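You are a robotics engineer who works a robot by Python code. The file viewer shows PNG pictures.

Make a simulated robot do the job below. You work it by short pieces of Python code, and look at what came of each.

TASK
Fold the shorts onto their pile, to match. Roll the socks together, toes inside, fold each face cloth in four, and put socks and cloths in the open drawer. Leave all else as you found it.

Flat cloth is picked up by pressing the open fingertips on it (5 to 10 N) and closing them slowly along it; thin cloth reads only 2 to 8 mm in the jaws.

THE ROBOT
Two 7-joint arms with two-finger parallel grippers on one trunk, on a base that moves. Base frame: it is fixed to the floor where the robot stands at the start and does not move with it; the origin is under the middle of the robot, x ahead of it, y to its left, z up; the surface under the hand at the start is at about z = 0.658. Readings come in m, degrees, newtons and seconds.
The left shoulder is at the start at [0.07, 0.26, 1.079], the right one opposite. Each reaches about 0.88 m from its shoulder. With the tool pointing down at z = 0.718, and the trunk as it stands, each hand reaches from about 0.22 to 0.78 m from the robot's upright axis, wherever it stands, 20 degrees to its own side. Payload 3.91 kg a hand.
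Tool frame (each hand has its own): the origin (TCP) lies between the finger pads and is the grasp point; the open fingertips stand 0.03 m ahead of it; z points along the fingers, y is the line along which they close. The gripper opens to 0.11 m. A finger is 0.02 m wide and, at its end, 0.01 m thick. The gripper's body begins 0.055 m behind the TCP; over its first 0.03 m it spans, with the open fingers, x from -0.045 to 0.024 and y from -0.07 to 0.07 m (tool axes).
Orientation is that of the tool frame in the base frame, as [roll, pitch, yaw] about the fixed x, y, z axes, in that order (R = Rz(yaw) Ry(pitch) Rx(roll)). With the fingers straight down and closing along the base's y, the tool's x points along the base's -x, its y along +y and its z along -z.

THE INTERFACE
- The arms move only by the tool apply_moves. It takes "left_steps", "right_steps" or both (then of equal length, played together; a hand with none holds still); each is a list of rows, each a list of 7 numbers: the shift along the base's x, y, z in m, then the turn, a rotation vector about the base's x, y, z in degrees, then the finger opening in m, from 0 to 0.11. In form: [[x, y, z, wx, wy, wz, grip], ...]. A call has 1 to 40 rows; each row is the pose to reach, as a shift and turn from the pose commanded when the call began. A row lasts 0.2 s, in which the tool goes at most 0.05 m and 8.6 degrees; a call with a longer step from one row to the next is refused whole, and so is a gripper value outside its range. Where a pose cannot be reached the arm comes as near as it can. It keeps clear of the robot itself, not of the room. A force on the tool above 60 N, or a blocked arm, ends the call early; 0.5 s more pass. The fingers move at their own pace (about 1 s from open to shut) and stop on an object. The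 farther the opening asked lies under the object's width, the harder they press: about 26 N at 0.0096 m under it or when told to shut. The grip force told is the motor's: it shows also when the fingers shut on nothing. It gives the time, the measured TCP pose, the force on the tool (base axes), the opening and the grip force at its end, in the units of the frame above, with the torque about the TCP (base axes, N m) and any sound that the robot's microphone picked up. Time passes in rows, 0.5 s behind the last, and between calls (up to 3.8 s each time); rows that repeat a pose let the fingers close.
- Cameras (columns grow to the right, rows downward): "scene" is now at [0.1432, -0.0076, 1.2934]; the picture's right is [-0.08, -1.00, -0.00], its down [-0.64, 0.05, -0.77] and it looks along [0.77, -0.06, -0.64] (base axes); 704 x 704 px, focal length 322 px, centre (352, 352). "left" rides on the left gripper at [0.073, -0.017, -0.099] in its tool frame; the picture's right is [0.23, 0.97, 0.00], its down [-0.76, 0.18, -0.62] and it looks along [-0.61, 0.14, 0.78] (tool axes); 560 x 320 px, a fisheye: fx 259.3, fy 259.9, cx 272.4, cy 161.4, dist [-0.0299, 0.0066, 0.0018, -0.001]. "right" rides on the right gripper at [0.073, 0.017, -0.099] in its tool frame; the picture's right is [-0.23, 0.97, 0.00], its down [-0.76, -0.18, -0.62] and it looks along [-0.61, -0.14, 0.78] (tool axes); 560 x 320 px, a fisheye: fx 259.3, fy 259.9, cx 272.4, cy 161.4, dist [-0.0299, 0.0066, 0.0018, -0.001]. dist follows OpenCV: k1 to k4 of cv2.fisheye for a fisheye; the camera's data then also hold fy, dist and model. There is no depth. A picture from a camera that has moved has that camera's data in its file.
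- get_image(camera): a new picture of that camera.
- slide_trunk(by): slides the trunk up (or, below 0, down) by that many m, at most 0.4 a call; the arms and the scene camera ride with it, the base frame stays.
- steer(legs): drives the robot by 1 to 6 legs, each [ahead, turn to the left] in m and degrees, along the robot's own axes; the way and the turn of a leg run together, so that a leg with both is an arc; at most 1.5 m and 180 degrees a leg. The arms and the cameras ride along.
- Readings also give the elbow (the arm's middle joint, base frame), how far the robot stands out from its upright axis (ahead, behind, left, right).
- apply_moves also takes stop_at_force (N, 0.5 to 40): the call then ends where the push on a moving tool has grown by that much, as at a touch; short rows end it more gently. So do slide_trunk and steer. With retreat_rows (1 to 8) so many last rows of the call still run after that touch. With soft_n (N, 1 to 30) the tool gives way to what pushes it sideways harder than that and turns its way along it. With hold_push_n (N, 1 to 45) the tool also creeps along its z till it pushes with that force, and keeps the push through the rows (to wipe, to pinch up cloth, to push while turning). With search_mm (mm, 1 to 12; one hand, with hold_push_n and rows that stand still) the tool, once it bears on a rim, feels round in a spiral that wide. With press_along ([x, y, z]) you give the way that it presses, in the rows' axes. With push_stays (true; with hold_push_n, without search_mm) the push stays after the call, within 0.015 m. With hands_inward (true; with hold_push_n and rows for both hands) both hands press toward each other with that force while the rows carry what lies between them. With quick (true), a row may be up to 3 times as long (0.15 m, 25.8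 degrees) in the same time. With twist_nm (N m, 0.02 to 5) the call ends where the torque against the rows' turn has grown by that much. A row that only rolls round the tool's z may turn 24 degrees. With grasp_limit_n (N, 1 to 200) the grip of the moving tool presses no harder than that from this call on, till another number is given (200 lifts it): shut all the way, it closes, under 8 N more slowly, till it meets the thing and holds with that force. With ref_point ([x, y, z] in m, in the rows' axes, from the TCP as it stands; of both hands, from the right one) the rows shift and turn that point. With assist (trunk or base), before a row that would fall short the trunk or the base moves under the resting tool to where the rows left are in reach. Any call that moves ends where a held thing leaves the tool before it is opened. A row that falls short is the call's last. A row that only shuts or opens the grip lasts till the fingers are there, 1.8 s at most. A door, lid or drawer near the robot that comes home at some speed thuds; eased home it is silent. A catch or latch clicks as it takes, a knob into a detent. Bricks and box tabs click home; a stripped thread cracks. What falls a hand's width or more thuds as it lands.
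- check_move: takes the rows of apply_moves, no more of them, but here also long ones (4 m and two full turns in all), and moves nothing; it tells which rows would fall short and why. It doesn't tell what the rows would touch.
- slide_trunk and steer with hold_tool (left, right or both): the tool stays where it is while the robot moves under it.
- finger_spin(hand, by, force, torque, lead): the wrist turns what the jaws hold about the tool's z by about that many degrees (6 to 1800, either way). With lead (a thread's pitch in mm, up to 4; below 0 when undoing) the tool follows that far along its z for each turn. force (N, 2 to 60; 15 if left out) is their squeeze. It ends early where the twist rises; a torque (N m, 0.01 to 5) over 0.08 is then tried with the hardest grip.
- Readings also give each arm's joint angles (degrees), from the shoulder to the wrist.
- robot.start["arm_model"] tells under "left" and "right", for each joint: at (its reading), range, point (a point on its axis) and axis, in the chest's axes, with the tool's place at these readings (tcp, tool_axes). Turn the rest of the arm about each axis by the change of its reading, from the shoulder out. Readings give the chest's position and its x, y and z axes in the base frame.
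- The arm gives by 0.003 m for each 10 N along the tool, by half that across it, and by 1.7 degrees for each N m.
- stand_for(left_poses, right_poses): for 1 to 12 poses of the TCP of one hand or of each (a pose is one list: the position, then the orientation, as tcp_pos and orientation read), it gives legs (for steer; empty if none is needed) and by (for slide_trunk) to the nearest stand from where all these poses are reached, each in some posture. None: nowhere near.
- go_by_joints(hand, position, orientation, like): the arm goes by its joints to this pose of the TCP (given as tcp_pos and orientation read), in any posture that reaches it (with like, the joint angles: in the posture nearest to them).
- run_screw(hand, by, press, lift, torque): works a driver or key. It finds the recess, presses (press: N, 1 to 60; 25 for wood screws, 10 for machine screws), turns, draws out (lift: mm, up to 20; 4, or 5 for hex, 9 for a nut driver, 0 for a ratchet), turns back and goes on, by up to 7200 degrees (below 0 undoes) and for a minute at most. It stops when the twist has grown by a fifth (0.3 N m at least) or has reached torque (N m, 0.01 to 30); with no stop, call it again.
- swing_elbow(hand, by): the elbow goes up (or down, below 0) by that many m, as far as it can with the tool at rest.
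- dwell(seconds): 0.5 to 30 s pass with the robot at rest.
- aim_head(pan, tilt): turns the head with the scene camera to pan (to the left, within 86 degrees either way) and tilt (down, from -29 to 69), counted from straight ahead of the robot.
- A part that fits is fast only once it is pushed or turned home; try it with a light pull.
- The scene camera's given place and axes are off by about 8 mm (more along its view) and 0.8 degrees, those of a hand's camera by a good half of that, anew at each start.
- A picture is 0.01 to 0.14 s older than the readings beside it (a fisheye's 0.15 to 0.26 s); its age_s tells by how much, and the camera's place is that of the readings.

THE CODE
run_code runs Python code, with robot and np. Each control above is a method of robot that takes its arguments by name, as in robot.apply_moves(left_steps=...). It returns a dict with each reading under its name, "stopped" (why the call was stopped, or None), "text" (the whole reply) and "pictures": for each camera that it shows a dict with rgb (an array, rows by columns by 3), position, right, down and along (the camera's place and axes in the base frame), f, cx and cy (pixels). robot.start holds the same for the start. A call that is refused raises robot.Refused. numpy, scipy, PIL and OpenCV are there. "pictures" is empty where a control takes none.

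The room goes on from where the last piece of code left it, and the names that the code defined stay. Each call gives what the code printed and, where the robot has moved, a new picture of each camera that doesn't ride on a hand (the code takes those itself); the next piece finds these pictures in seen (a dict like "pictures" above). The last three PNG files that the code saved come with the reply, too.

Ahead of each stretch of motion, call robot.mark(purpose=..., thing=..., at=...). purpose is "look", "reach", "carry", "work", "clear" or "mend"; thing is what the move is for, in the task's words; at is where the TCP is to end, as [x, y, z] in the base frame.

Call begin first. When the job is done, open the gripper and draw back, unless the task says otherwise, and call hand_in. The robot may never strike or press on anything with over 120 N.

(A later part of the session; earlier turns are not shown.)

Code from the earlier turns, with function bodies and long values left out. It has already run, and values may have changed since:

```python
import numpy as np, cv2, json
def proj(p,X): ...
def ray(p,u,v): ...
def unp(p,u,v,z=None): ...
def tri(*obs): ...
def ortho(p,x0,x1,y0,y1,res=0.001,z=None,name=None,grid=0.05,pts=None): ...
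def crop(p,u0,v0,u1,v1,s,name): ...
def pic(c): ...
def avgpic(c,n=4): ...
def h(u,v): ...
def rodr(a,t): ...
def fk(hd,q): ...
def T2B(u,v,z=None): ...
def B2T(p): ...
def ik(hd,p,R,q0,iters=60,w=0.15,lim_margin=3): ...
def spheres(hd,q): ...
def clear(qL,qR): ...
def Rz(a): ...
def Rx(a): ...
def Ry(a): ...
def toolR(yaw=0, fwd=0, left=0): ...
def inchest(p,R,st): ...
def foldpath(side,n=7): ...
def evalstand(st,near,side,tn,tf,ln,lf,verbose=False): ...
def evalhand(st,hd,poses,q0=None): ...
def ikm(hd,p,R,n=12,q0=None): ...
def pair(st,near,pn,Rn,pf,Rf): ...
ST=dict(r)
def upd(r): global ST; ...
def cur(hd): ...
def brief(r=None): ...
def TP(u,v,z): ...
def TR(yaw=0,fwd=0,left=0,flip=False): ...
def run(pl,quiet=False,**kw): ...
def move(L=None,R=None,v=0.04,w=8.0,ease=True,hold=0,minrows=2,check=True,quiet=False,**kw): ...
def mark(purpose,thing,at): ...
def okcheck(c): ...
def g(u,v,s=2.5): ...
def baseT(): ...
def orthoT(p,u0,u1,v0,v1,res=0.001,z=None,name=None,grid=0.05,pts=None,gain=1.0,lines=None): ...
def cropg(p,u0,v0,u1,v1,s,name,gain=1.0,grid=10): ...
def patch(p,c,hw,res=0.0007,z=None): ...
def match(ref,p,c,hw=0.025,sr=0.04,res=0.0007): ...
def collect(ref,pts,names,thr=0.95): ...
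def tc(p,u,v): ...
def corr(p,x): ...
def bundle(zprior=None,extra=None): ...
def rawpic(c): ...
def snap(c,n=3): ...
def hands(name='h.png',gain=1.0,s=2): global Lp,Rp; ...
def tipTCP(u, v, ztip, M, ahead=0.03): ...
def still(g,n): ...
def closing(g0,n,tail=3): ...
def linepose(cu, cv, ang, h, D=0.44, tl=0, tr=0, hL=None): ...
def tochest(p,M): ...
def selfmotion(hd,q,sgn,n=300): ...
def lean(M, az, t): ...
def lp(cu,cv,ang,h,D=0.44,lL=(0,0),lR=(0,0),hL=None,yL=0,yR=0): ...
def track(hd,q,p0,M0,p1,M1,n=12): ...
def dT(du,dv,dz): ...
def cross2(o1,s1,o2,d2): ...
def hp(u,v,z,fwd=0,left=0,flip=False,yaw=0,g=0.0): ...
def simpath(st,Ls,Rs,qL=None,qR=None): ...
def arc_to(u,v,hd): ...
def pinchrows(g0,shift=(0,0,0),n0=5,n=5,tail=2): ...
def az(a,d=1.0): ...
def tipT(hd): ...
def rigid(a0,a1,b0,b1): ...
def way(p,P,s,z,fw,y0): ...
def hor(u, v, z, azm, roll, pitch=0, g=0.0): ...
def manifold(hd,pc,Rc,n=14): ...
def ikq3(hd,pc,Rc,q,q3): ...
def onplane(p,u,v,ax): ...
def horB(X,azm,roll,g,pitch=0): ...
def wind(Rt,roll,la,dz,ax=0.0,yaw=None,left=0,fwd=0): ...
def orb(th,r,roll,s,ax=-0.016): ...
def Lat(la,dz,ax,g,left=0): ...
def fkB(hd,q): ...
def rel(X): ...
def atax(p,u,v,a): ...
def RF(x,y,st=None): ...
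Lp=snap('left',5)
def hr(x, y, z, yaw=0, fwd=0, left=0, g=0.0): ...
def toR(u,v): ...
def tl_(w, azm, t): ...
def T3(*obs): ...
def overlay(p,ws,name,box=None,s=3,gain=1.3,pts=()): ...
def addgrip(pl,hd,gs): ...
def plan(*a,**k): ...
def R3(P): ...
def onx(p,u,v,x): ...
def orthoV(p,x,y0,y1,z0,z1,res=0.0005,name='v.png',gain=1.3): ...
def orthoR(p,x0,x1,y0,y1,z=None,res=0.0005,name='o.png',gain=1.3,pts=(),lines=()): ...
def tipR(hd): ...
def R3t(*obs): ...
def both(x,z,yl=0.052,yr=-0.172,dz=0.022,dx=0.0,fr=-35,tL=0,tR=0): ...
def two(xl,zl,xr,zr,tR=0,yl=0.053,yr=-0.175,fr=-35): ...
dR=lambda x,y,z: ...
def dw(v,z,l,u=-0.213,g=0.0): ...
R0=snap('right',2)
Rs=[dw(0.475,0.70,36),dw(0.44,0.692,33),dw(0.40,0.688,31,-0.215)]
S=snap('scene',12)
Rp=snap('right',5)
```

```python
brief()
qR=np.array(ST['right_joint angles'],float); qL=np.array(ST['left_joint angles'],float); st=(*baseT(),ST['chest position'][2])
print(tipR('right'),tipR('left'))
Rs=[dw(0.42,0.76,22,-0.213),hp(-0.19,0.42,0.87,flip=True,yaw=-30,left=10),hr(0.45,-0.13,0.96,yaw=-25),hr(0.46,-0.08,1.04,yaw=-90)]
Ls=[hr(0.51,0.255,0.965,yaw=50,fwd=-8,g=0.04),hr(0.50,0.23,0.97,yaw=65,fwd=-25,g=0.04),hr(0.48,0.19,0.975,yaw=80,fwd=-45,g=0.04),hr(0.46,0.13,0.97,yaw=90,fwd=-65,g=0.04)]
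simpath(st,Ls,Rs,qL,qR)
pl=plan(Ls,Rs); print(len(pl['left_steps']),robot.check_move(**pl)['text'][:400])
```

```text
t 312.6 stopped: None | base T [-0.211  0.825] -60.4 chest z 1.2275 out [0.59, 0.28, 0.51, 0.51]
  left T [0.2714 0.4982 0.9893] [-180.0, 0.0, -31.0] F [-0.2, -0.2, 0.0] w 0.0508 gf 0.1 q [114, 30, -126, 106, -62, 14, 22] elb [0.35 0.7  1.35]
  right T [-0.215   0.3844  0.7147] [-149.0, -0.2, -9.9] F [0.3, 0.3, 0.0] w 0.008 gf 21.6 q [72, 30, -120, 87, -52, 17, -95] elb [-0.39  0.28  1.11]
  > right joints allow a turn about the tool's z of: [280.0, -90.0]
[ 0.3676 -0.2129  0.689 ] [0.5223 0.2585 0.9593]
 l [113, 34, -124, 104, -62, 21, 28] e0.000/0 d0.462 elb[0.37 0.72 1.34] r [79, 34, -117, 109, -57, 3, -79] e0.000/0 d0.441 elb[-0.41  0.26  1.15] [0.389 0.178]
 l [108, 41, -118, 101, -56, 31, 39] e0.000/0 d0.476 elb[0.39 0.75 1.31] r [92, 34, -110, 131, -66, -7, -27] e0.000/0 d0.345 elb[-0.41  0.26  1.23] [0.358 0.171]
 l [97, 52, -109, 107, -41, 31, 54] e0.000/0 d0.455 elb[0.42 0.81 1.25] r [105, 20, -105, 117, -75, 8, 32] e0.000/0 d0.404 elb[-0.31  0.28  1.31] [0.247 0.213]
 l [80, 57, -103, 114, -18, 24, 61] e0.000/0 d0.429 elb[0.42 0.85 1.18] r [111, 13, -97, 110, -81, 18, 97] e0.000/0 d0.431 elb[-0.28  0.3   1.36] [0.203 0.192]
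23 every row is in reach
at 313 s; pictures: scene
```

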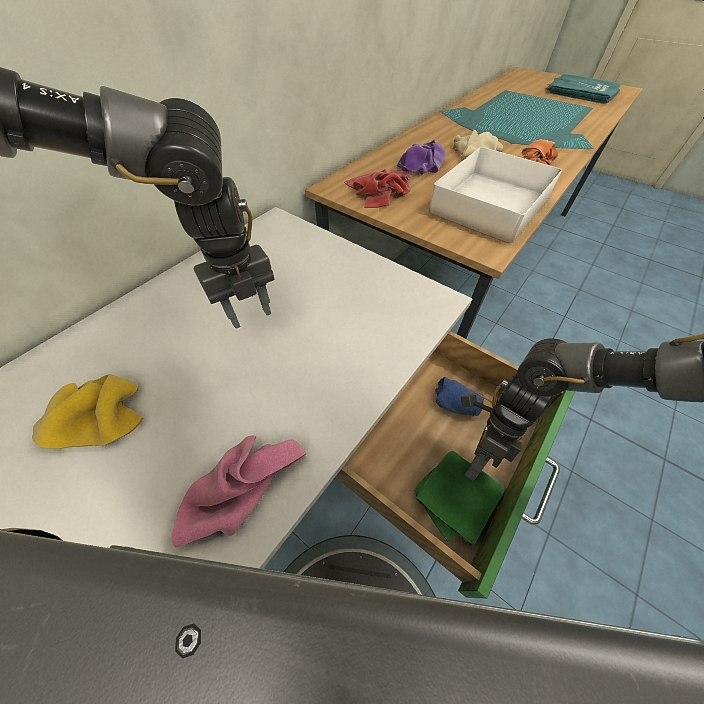

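```python
mark('mend','green face cloth',Rs[-1][0])
move(L=Ls,R=Rs)
hands(gain=1.5); hands(gain=1.5)
S=snap('scene',2); cropg(S,340,270,520,450,6,'s.png',gain=1.5,grid=10)
cropg(Lp,190,0,370,160,6,'l.png',gain=1.7,grid=10)
```

```text
t 317.7 stopped: None | base T [-0.211  0.825] -60.4 chest z 1.2267 out [0.52, 0.28, 0.64, 0.38]
  left T [0.153  0.502  0.9823] [-179.8, 65.0, 19.9] F [0.9, 0.2, 0.1] w 0.0403 gf 0.1 q [80, 57, -102, 114, -18, 23, 61] elb [0.43 0.84 1.18]
  right T [-0.0532  0.3851  1.0693] [-180.0, -0.1, -160.2] F [0.0, -0.3, -0.3] w 0.008 gf 20.9 q [118, 12, -106, 111, -71, 21, 98] elb [-0.28  0.32  1.39]
  > left joints allow a turn about the tool's z of: [240.0, -110.0]
  > right joints allow a turn about the tool's z of: [70.0, -280.0]
at 319 s; pictures: scene, h.png, s.png, l.png
```

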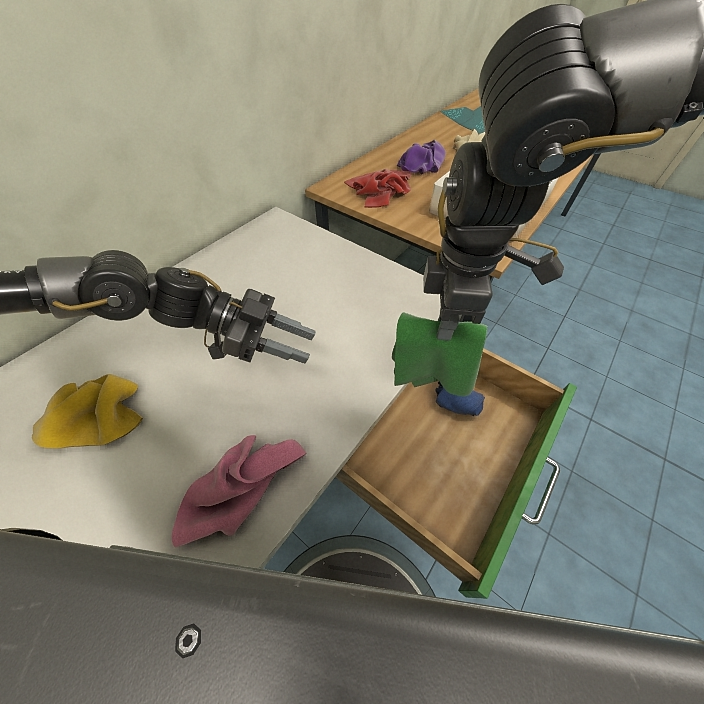

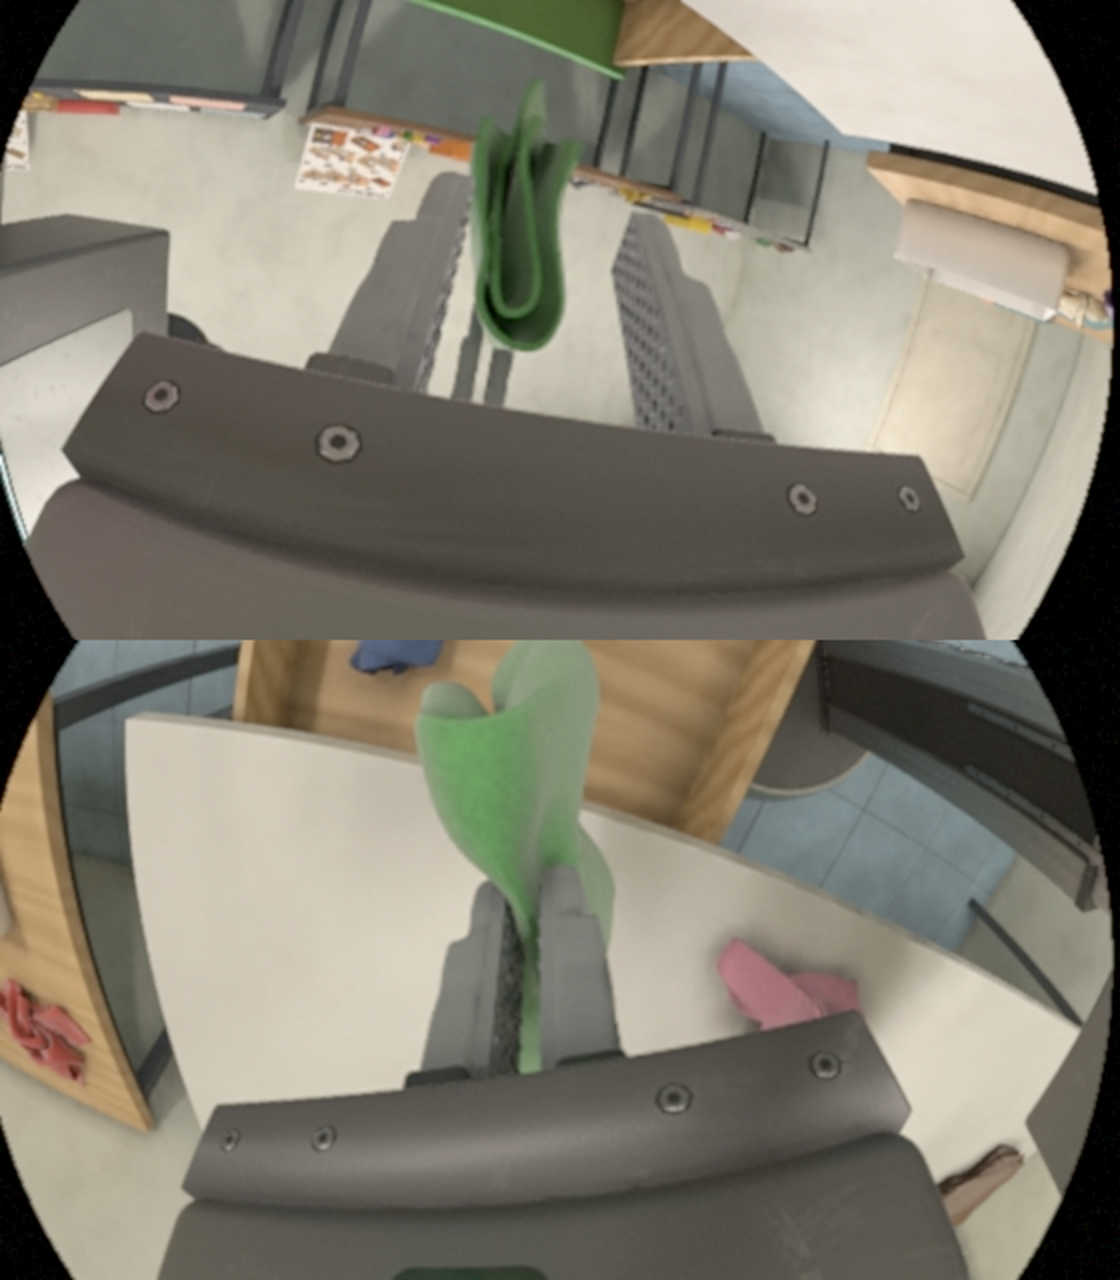

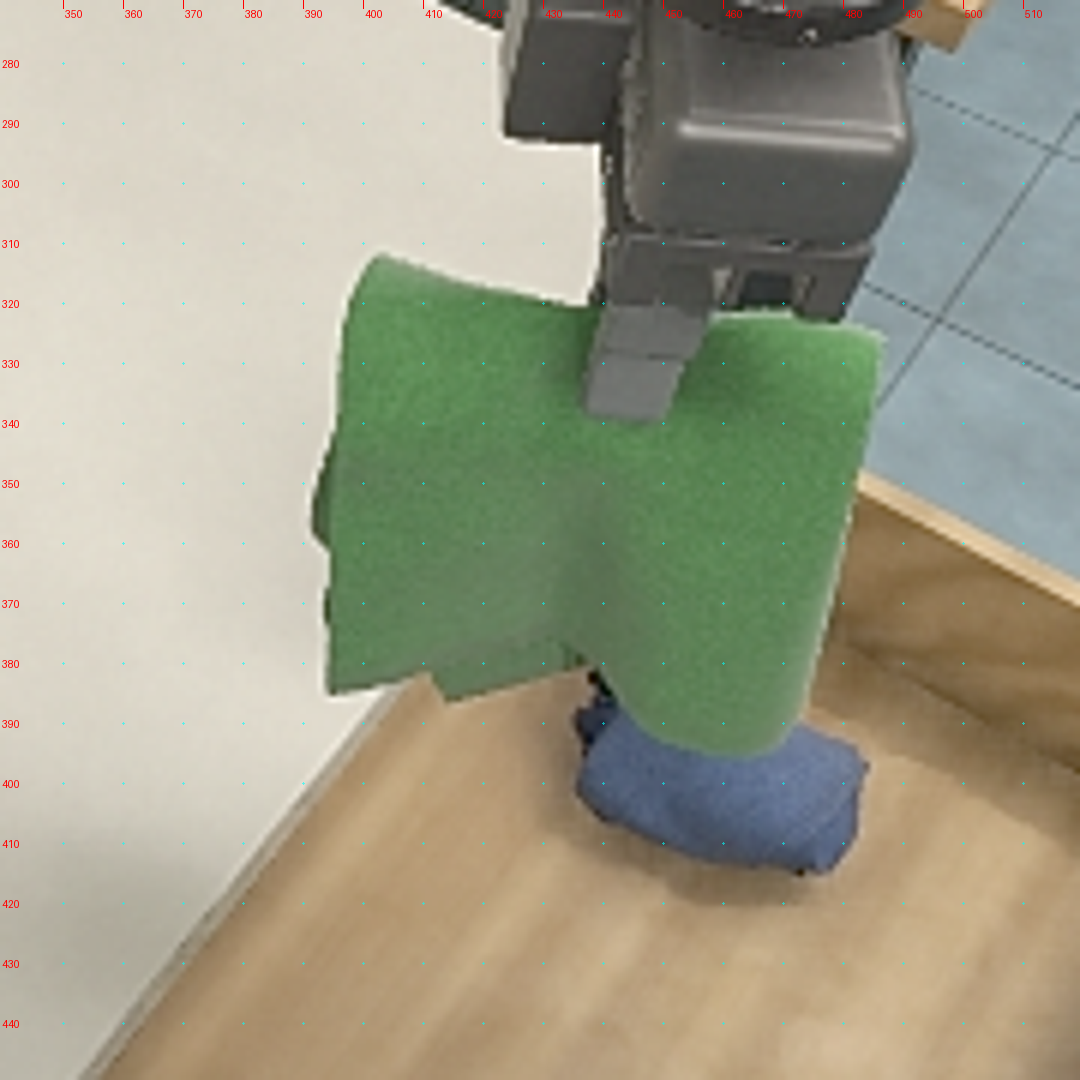

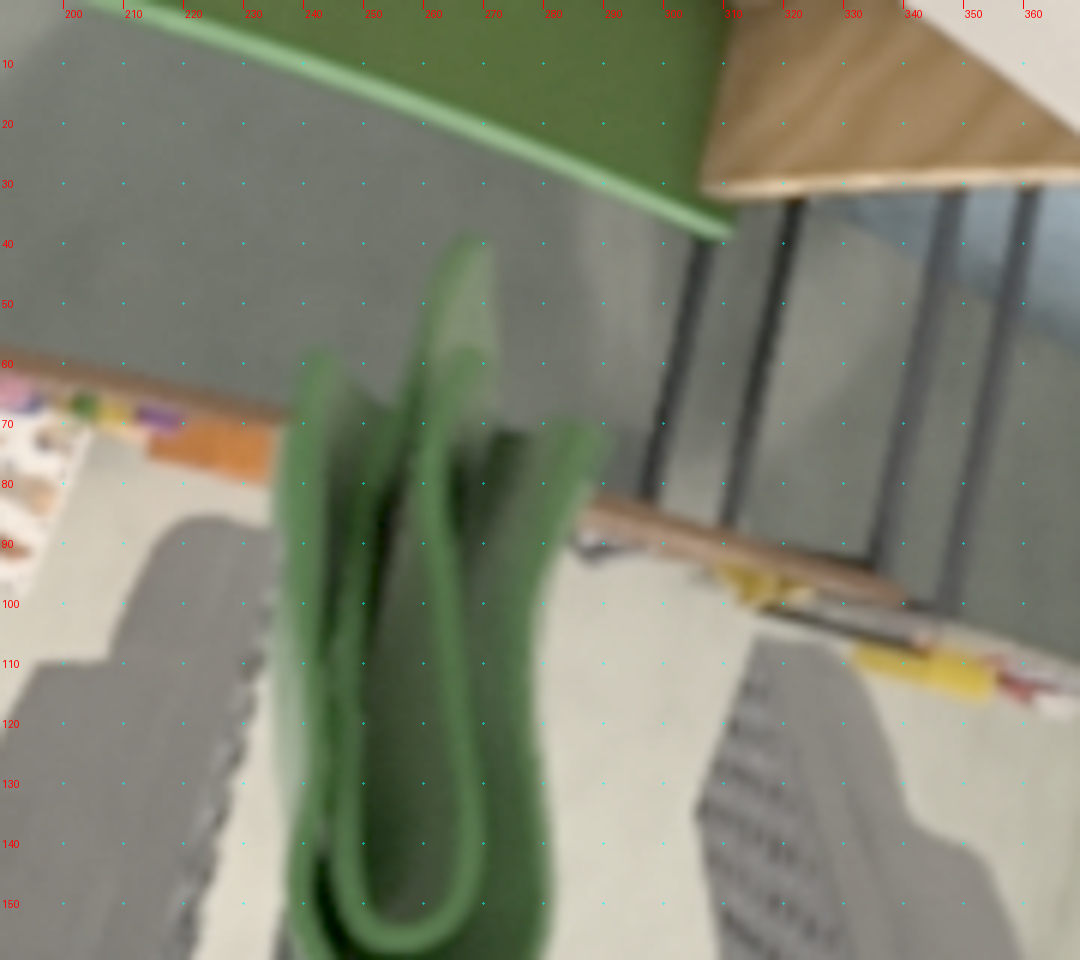

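```python
S=snap('scene',4); Lp=snap('left',4); Rp=snap('right',3)
cropg(S,380,300,500,405,9,'s.png',gain=1.6,grid=10); cropg(Lp,215,25,315,185,6.5,'l.png',gain=1.7,grid=10)
print('tips',tipR('right'),tipR('left'))
for nm,a,b in [('B',(394,384.7),(243,58)),('C',(413.5,386),(267,39)),('A',(391.5,358),(285,70)),('D',(393,372),(267,58)),('P',(402,312),(262,174))]:
    print(nm,end=' '); R3t((S,*a),(Lp,*b))
```

```text
tips [ 0.4603 -0.0797  1.0393] [0.4605 0.1302 0.9696]
B [ 0.4307 -0.021   0.9218] [0.0004 0.0004]
C [ 0.4538 -0.06    0.8851] [0.0012 0.0012]
A [ 0.4808 -0.013   0.9277] [0.0026 0.0026]
D [ 0.4582 -0.018   0.9176] [0.0018 0.0018]
P [ 0.4808 -0.0182  1.0505] [0.0027 0.0027]
at 319 s; pictures: s.png, l.png
```

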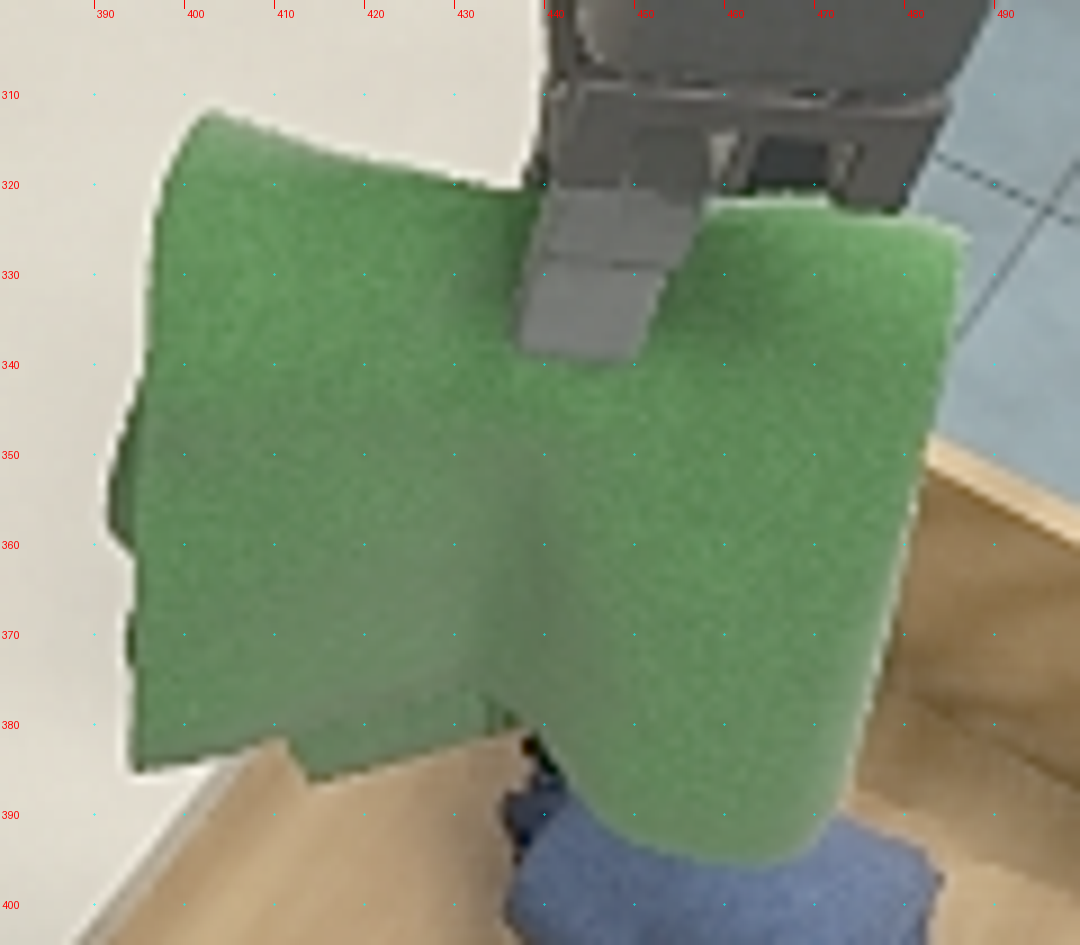

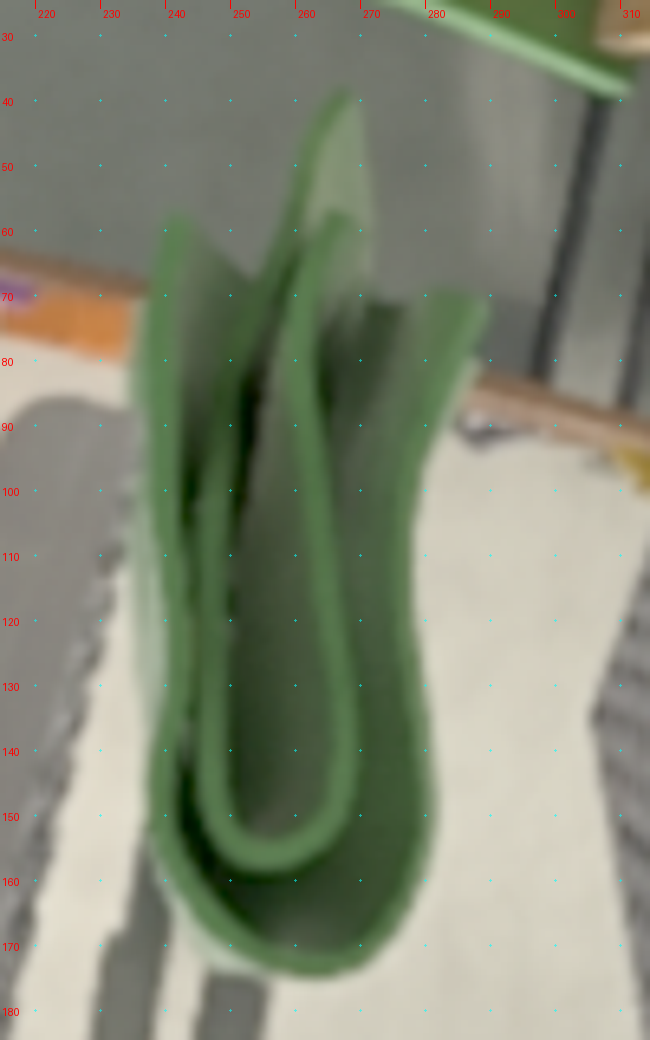

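```python
wA=hr(0.481,-0.044,0.942,yaw=90,fwd=-84,g=0.022)
wAh=(wA[0]-wA[1][:,2]*0.05,wA[1],0.022)
mark('mend','green face cloth',wA[0])
move(L=[wAh],v=0.03)
Lp=snap('left',3); S=snap('scene',3)
overlay(Lp,[wA],'l.png',(200,30,340,200),6,gain=1.7); overlay(S,[wA],'s.png',(330,300,490,410),6.5,gain=1.5)
```

```text
t 320.9 stopped: None | base T [-0.211  0.825] -60.4 chest z 1.2275 out [0.54, 0.28, 0.55, 0.38]
  left T [0.0566 0.4239 0.9505] [179.5, 84.0, 19.1] F [1.0, 0.5, 0.2] w 0.021 gf 0.0 q [64, 40, -99, 102, 2, 25, 59] elb [0.38 0.76 1.09]
  right T [-0.0534  0.3851  1.0692] [-180.0, -0.1, -160.2] F [0.2, -0.1, -0.3] w 0.008 gf 21.0 q [117, 12, -107, 111, -71, 21, 98] elb [-0.28  0.32  1.39]
  > left joints allow a turn about the tool's z of: [240.0, -120.0]
at 321 s; pictures: scene, l.png, s.png
```

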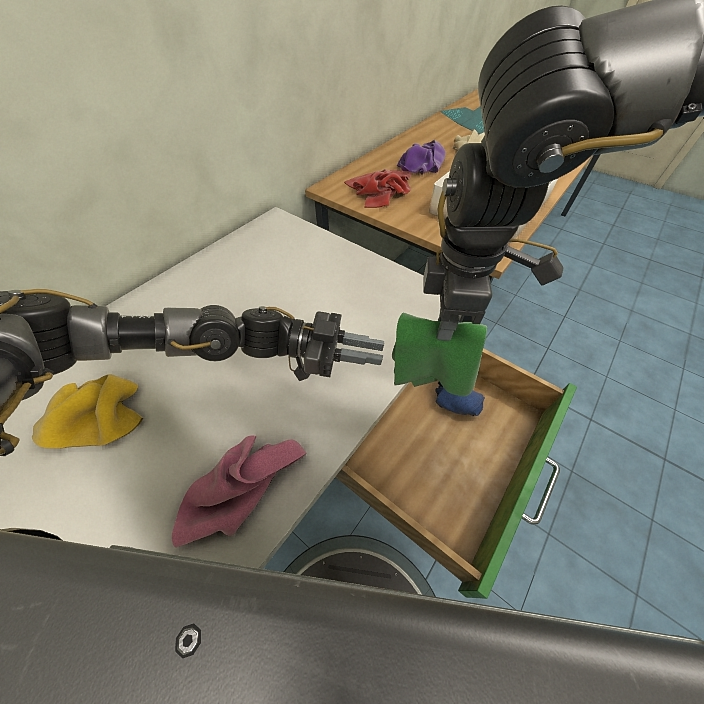

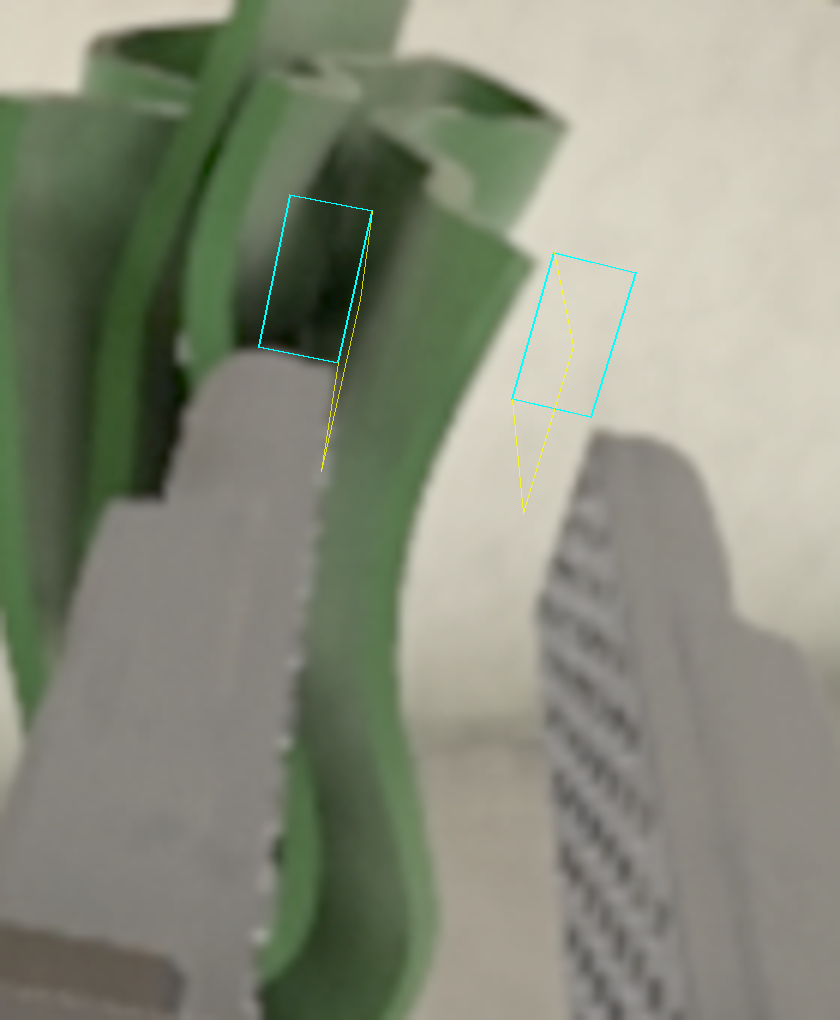

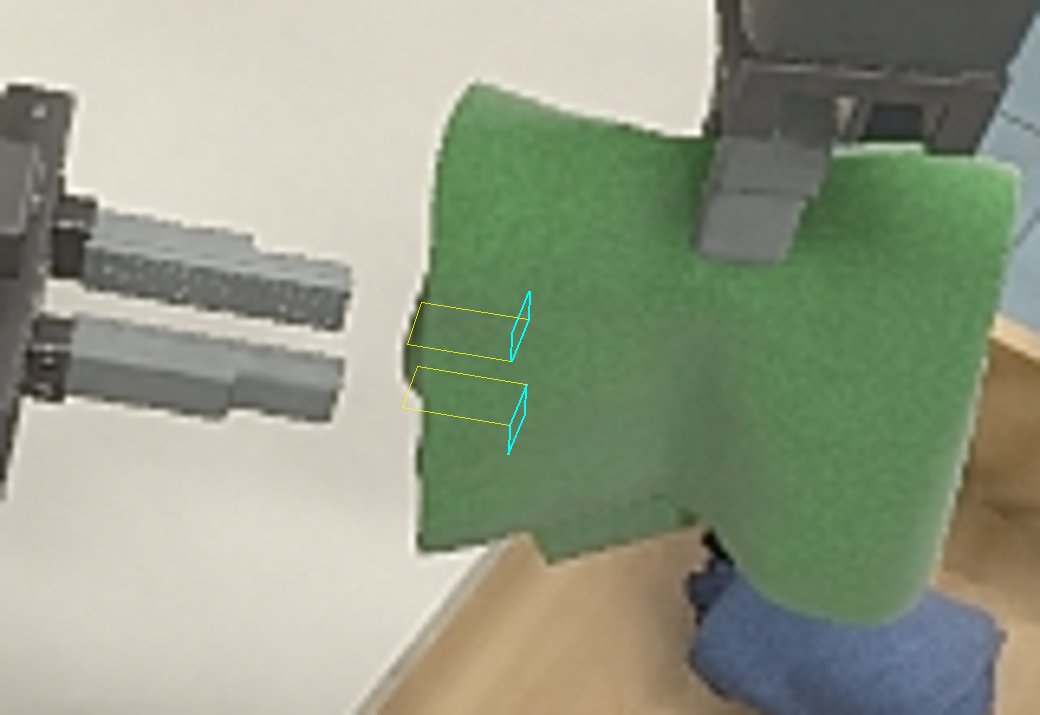

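```python
mark('mend','green face cloth',wA[0])
pl=addgrip(plan(L=[wA],v=0.012),'left',[0.012,0,0,0])
run(pl)
Lp=snap('left',3); cropg(Lp,180,20,360,200,5,'l.png',gain=1.7,grid=0)
qR=np.array(ST['right_joint angles'],float); qL=np.array(ST['left_joint angles'],float); st=(*baseT(),ST['chest position'][2])
Ls=[hr(0.481,-0.01,1.02,yaw=90,fwd=-84),hr(0.481,0.02,1.08,yaw=90,fwd=-80),hr(0.48,0.045,1.12,yaw=90,fwd=-65),hr(0.475,0.06,1.17,yaw=90,fwd=-35),hr(0.47,0.06,1.20,yaw=90,fwd=-5)]
Rs=[hr(0.46,-0.046,1.117,yaw=-90),hr(0.46,-0.025,1.17,yaw=-90,fwd=-5),hr(0.46,-0.06,1.19,yaw=-90,fwd=-22,g=0.045),hr(0.46,-0.13,1.12,yaw=-90,fwd=-48,g=0.045),hr(0.46,-0.17,1.02,yaw=-90,fwd=-70,g=0.045)]
simpath(st,Ls,Rs,qL,qR)
pl=plan(Ls,Rs,v=0.035); print(len(pl['left_steps']),robot.check_move(**pl)['text'][:400])
```

```text
t 328.5 stopped: None | base T [-0.211  0.825] -60.4 chest z 1.2275 out [0.54, 0.28, 0.51, 0.38]
  left T [0.0145 0.3999 0.9456] [180.0, 83.9, 19.6] F [0.8, 0.4, 0.1] w 0.0038 gf 9.5 q [63, 33, -98, 100, 1, 21, 59] elb [0.36 0.73 1.07]
  right T [-0.0535  0.385   1.0692] [-180.0, -0.1, -160.2] F [0.2, 0.0, -0.4] w 0.008 gf 20.8 q [117, 12, -107, 111, -71, 21, 98] elb [-0.28  0.32  1.39]
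  > left joints allow a turn about the tool's z of: [250.0, -120.0]
 l [70, 41, -95, 109, -2, 19, 66] e0.000/0 d0.453 elb[0.39 0.75 1.12] r [125, 7, -103, 103, -74, 32, 96] e0.000/0 d0.458 elb[-0.26  0.35  1.44] [0.094 0.15 ]
 l [79, 46, -93, 115, -8, 19, 74] e0.000/0 d0.426 elb[0.41 0.78 1.17] r [129, 8, -99, 99, -74, 37, 95] e0.000/0 d0.474 elb[-0.28  0.37  1.46] [0.092 0.139]
 l [95, 47, -93, 118, -24, 19, 84] e0.000/0 d0.411 elb[0.41 0.78 1.25] r [124, 26, -93, 109, -66, 34, 96] e0.000/0 d0.440 elb[-0.38  0.31  1.43] [0.122 0.193]
 l [119, 34, -95, 113, -52, 29, 96] e0.000/0 d0.430 elb[0.36 0.73 1.38] r [104, 54, -90, 121, -46, 26, 84] e0.000/0 d0.393 elb[-0.53  0.28  1.29] [0.189 0.224]
 l [134, 11, -104, 98, -73, 43, 89] e0.000/0 d0.479 elb[0.22 0.68 1.49] r [78, 64, -94, 114, -21, 33, 62] e0.000/0 d0.428 elb[-0.6   0.31  1.19] [0.281 0.133]
16 every row is in reach
at 329 s; pictures: scene, l.png
```

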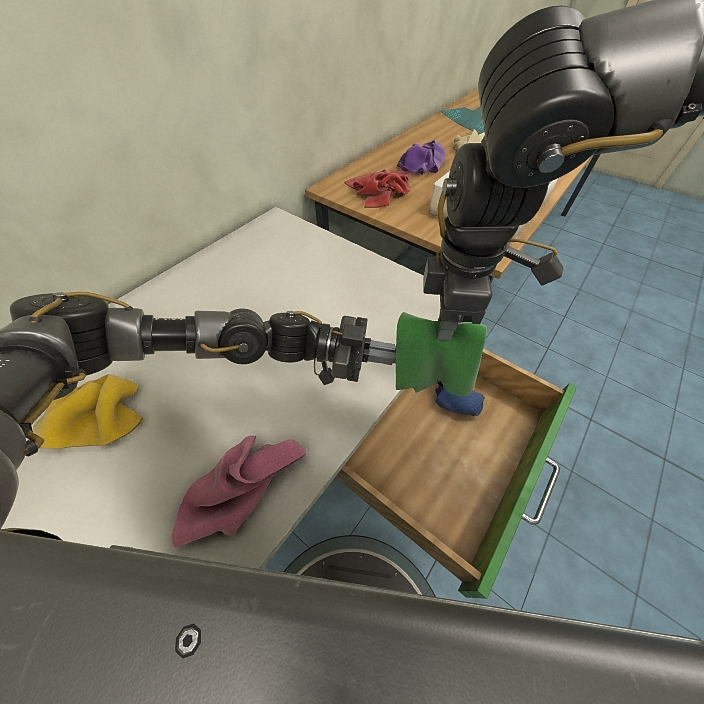

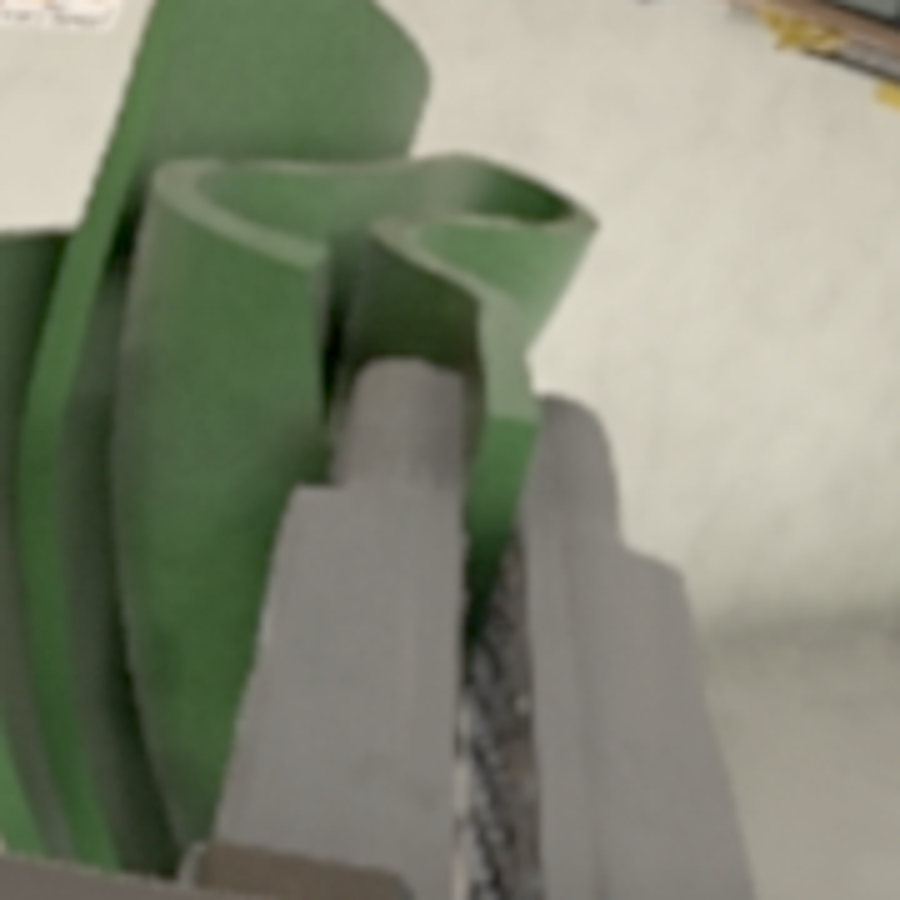

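```python
p,M=cur('left')
for xo in (0.010,0.014,0.018):
    print(xo,[proj(Lp,p+M@np.array([xo,0,0.03-d])).round(0).tolist() for d in (0,0.01,0.02,0.03)])
print('corner seen at',180+505/5,20+418/5)
```

```text
0.01 [[277.0, 96.0], [277.0, 105.0], [278.0, 114.0], [278.0, 125.0]]
0.014 [[279.0, 90.0], [279.0, 98.0], [280.0, 107.0], [280.0, 117.0]]
0.018 [[281.0, 83.0], [281.0, 90.0], [282.0, 99.0], [282.0, 109.0]]
corner seen at 281.0 103.6
at 329 s; pictures: none, as the robot has not moved
```

```python
mark('mend','green face cloth',Ls[-1][0])
move(L=Ls,R=Rs,v=0.025,w=6)
hands(gain=1.5); hands(gain=1.5)
S=snap('scene',2); cropg(S,270,180,520,460,4,'s.png',gain=1.5,grid=10)
```

```text
t 333.9 stopped: None | base T [-0.211  0.825] -60.4 chest z 1.2289 out [0.52, 0.28, 0.37, 0.66]
  left T [0.0755 0.4469 1.2294] [179.5, 5.2, 19.7] F [0.1, -0.2, -0.1] w 0.0038 gf 9.7 q [135, 11, -105, 98, -71, 42, 90] elb [0.22 0.68 1.49]
  right T [-0.1559  0.3273  1.031 ] [179.3, 69.9, -160.9] F [0.4, 0.0, 0.2] w 0.0451 gf 0.1 q [82, 64, -100, 114, -18, 33, 63] elb [-0.59  0.31  1.2 ]
  > left joints allow a turn about the tool's z of: [280.0, -80.0]
  > right joints allow a turn about the tool's z of: [110.0, -240.0]
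at 336 s; pictures: scene, h.png, s.png
```

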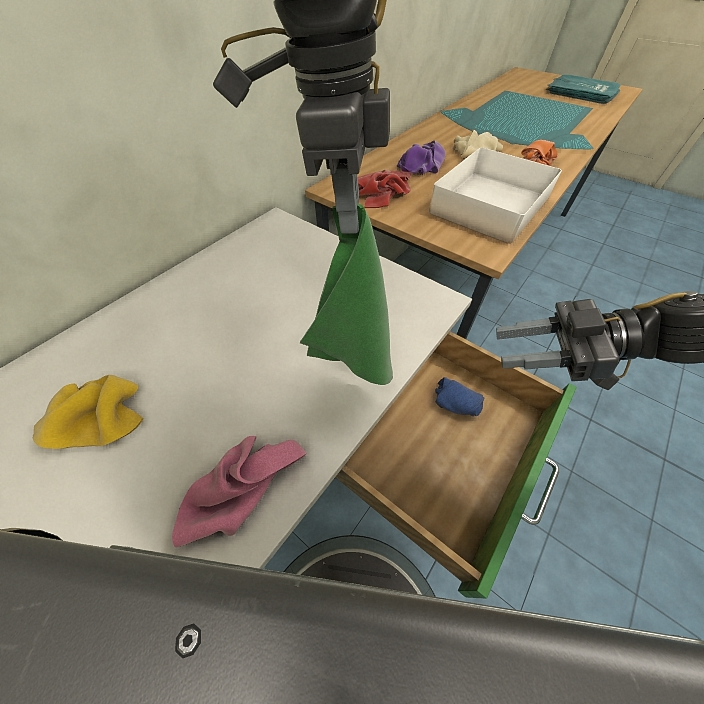

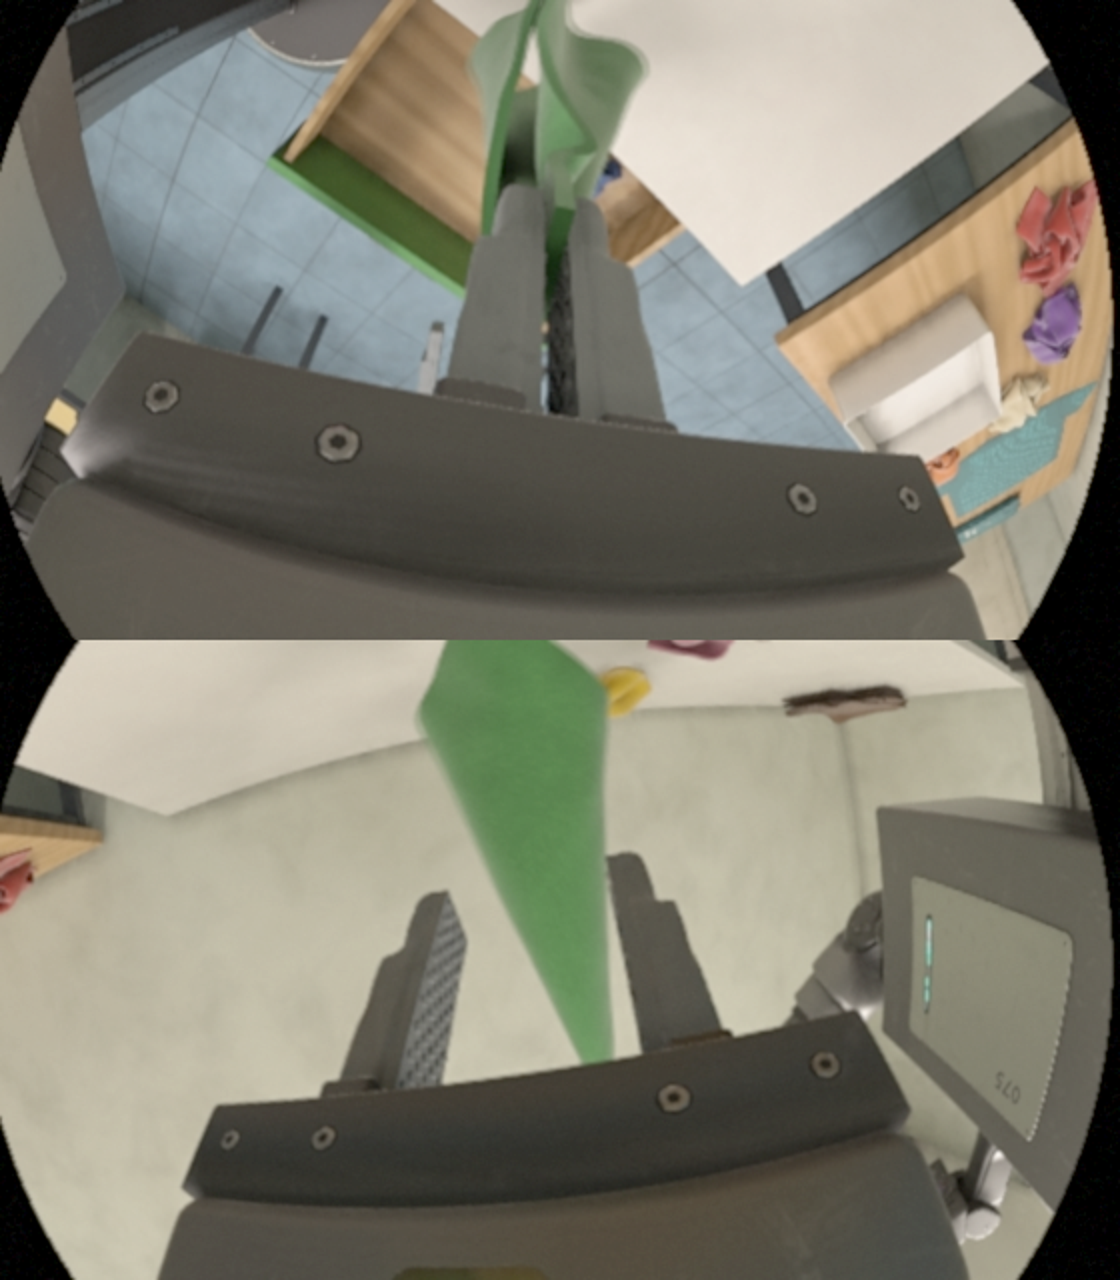

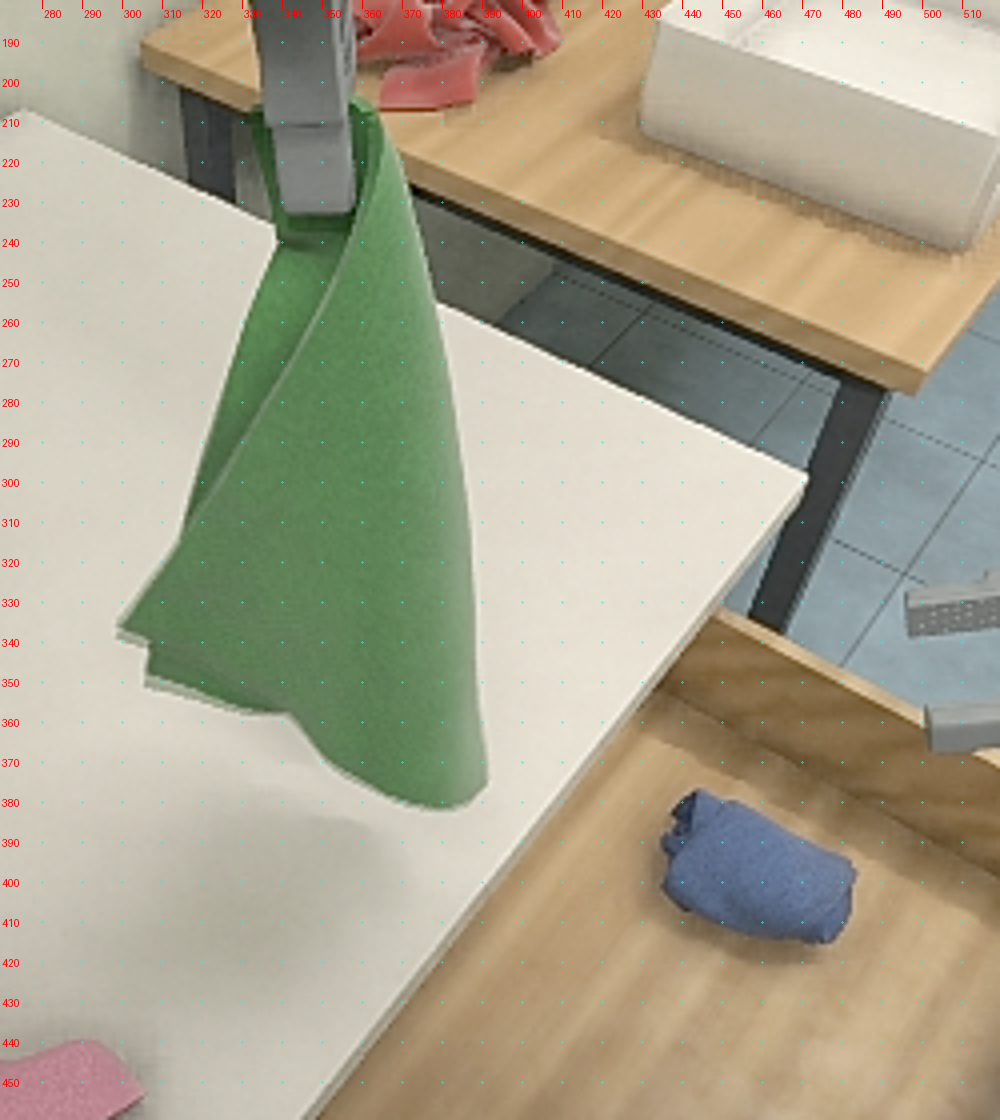

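```python
Ls=[hr(0.46,0.06,1.20,yaw=5),hr(0.45,0.06,1.20,yaw=-82)]
Rs=[hr(0.46,-0.15,0.99,yaw=-88,fwd=-76,g=0.045),hr(0.46,-0.12,0.965,yaw=-85,fwd=-82,g=0.045)]
mark('mend','green face cloth',Ls[-1][0])
move(L=Ls,R=Rs,hold=2)
hands(gain=1.5); hands(gain=1.5)
S=snap('scene',2); cropg(S,280,190,480,410,5,'s.png',gain=1.5,grid=10)
```

```text
t 341.2 stopped: None | base T [-0.211  0.825] -60.4 chest z 1.2275 out [0.54, 0.28, 0.33, 0.62]
  left T [0.0628 0.4622 1.2305] [-179.6, 0.0, -152.2] F [-0.2, -0.4, -0.3] w 0.0035 gf 9.1 q [150, 4, -125, 103, -46, 51, -71] elb [0.15 0.71 1.54]
  right T [-0.1127  0.3488  0.969 ] [179.7, 82.2, -155.4] F [0.0, 0.0, 0.4] w 0.0451 gf 0.0 q [69, 54, -101, 104, -4, 42, 57] elb [-0.54  0.3   1.13]
  > left joints allow a turn about the tool's z of: [110.0, -250.0]
  > right joints allow a turn about the tool's z of: [120.0, -240.0]
at 343 s; pictures: scene, h.png, s.png
```

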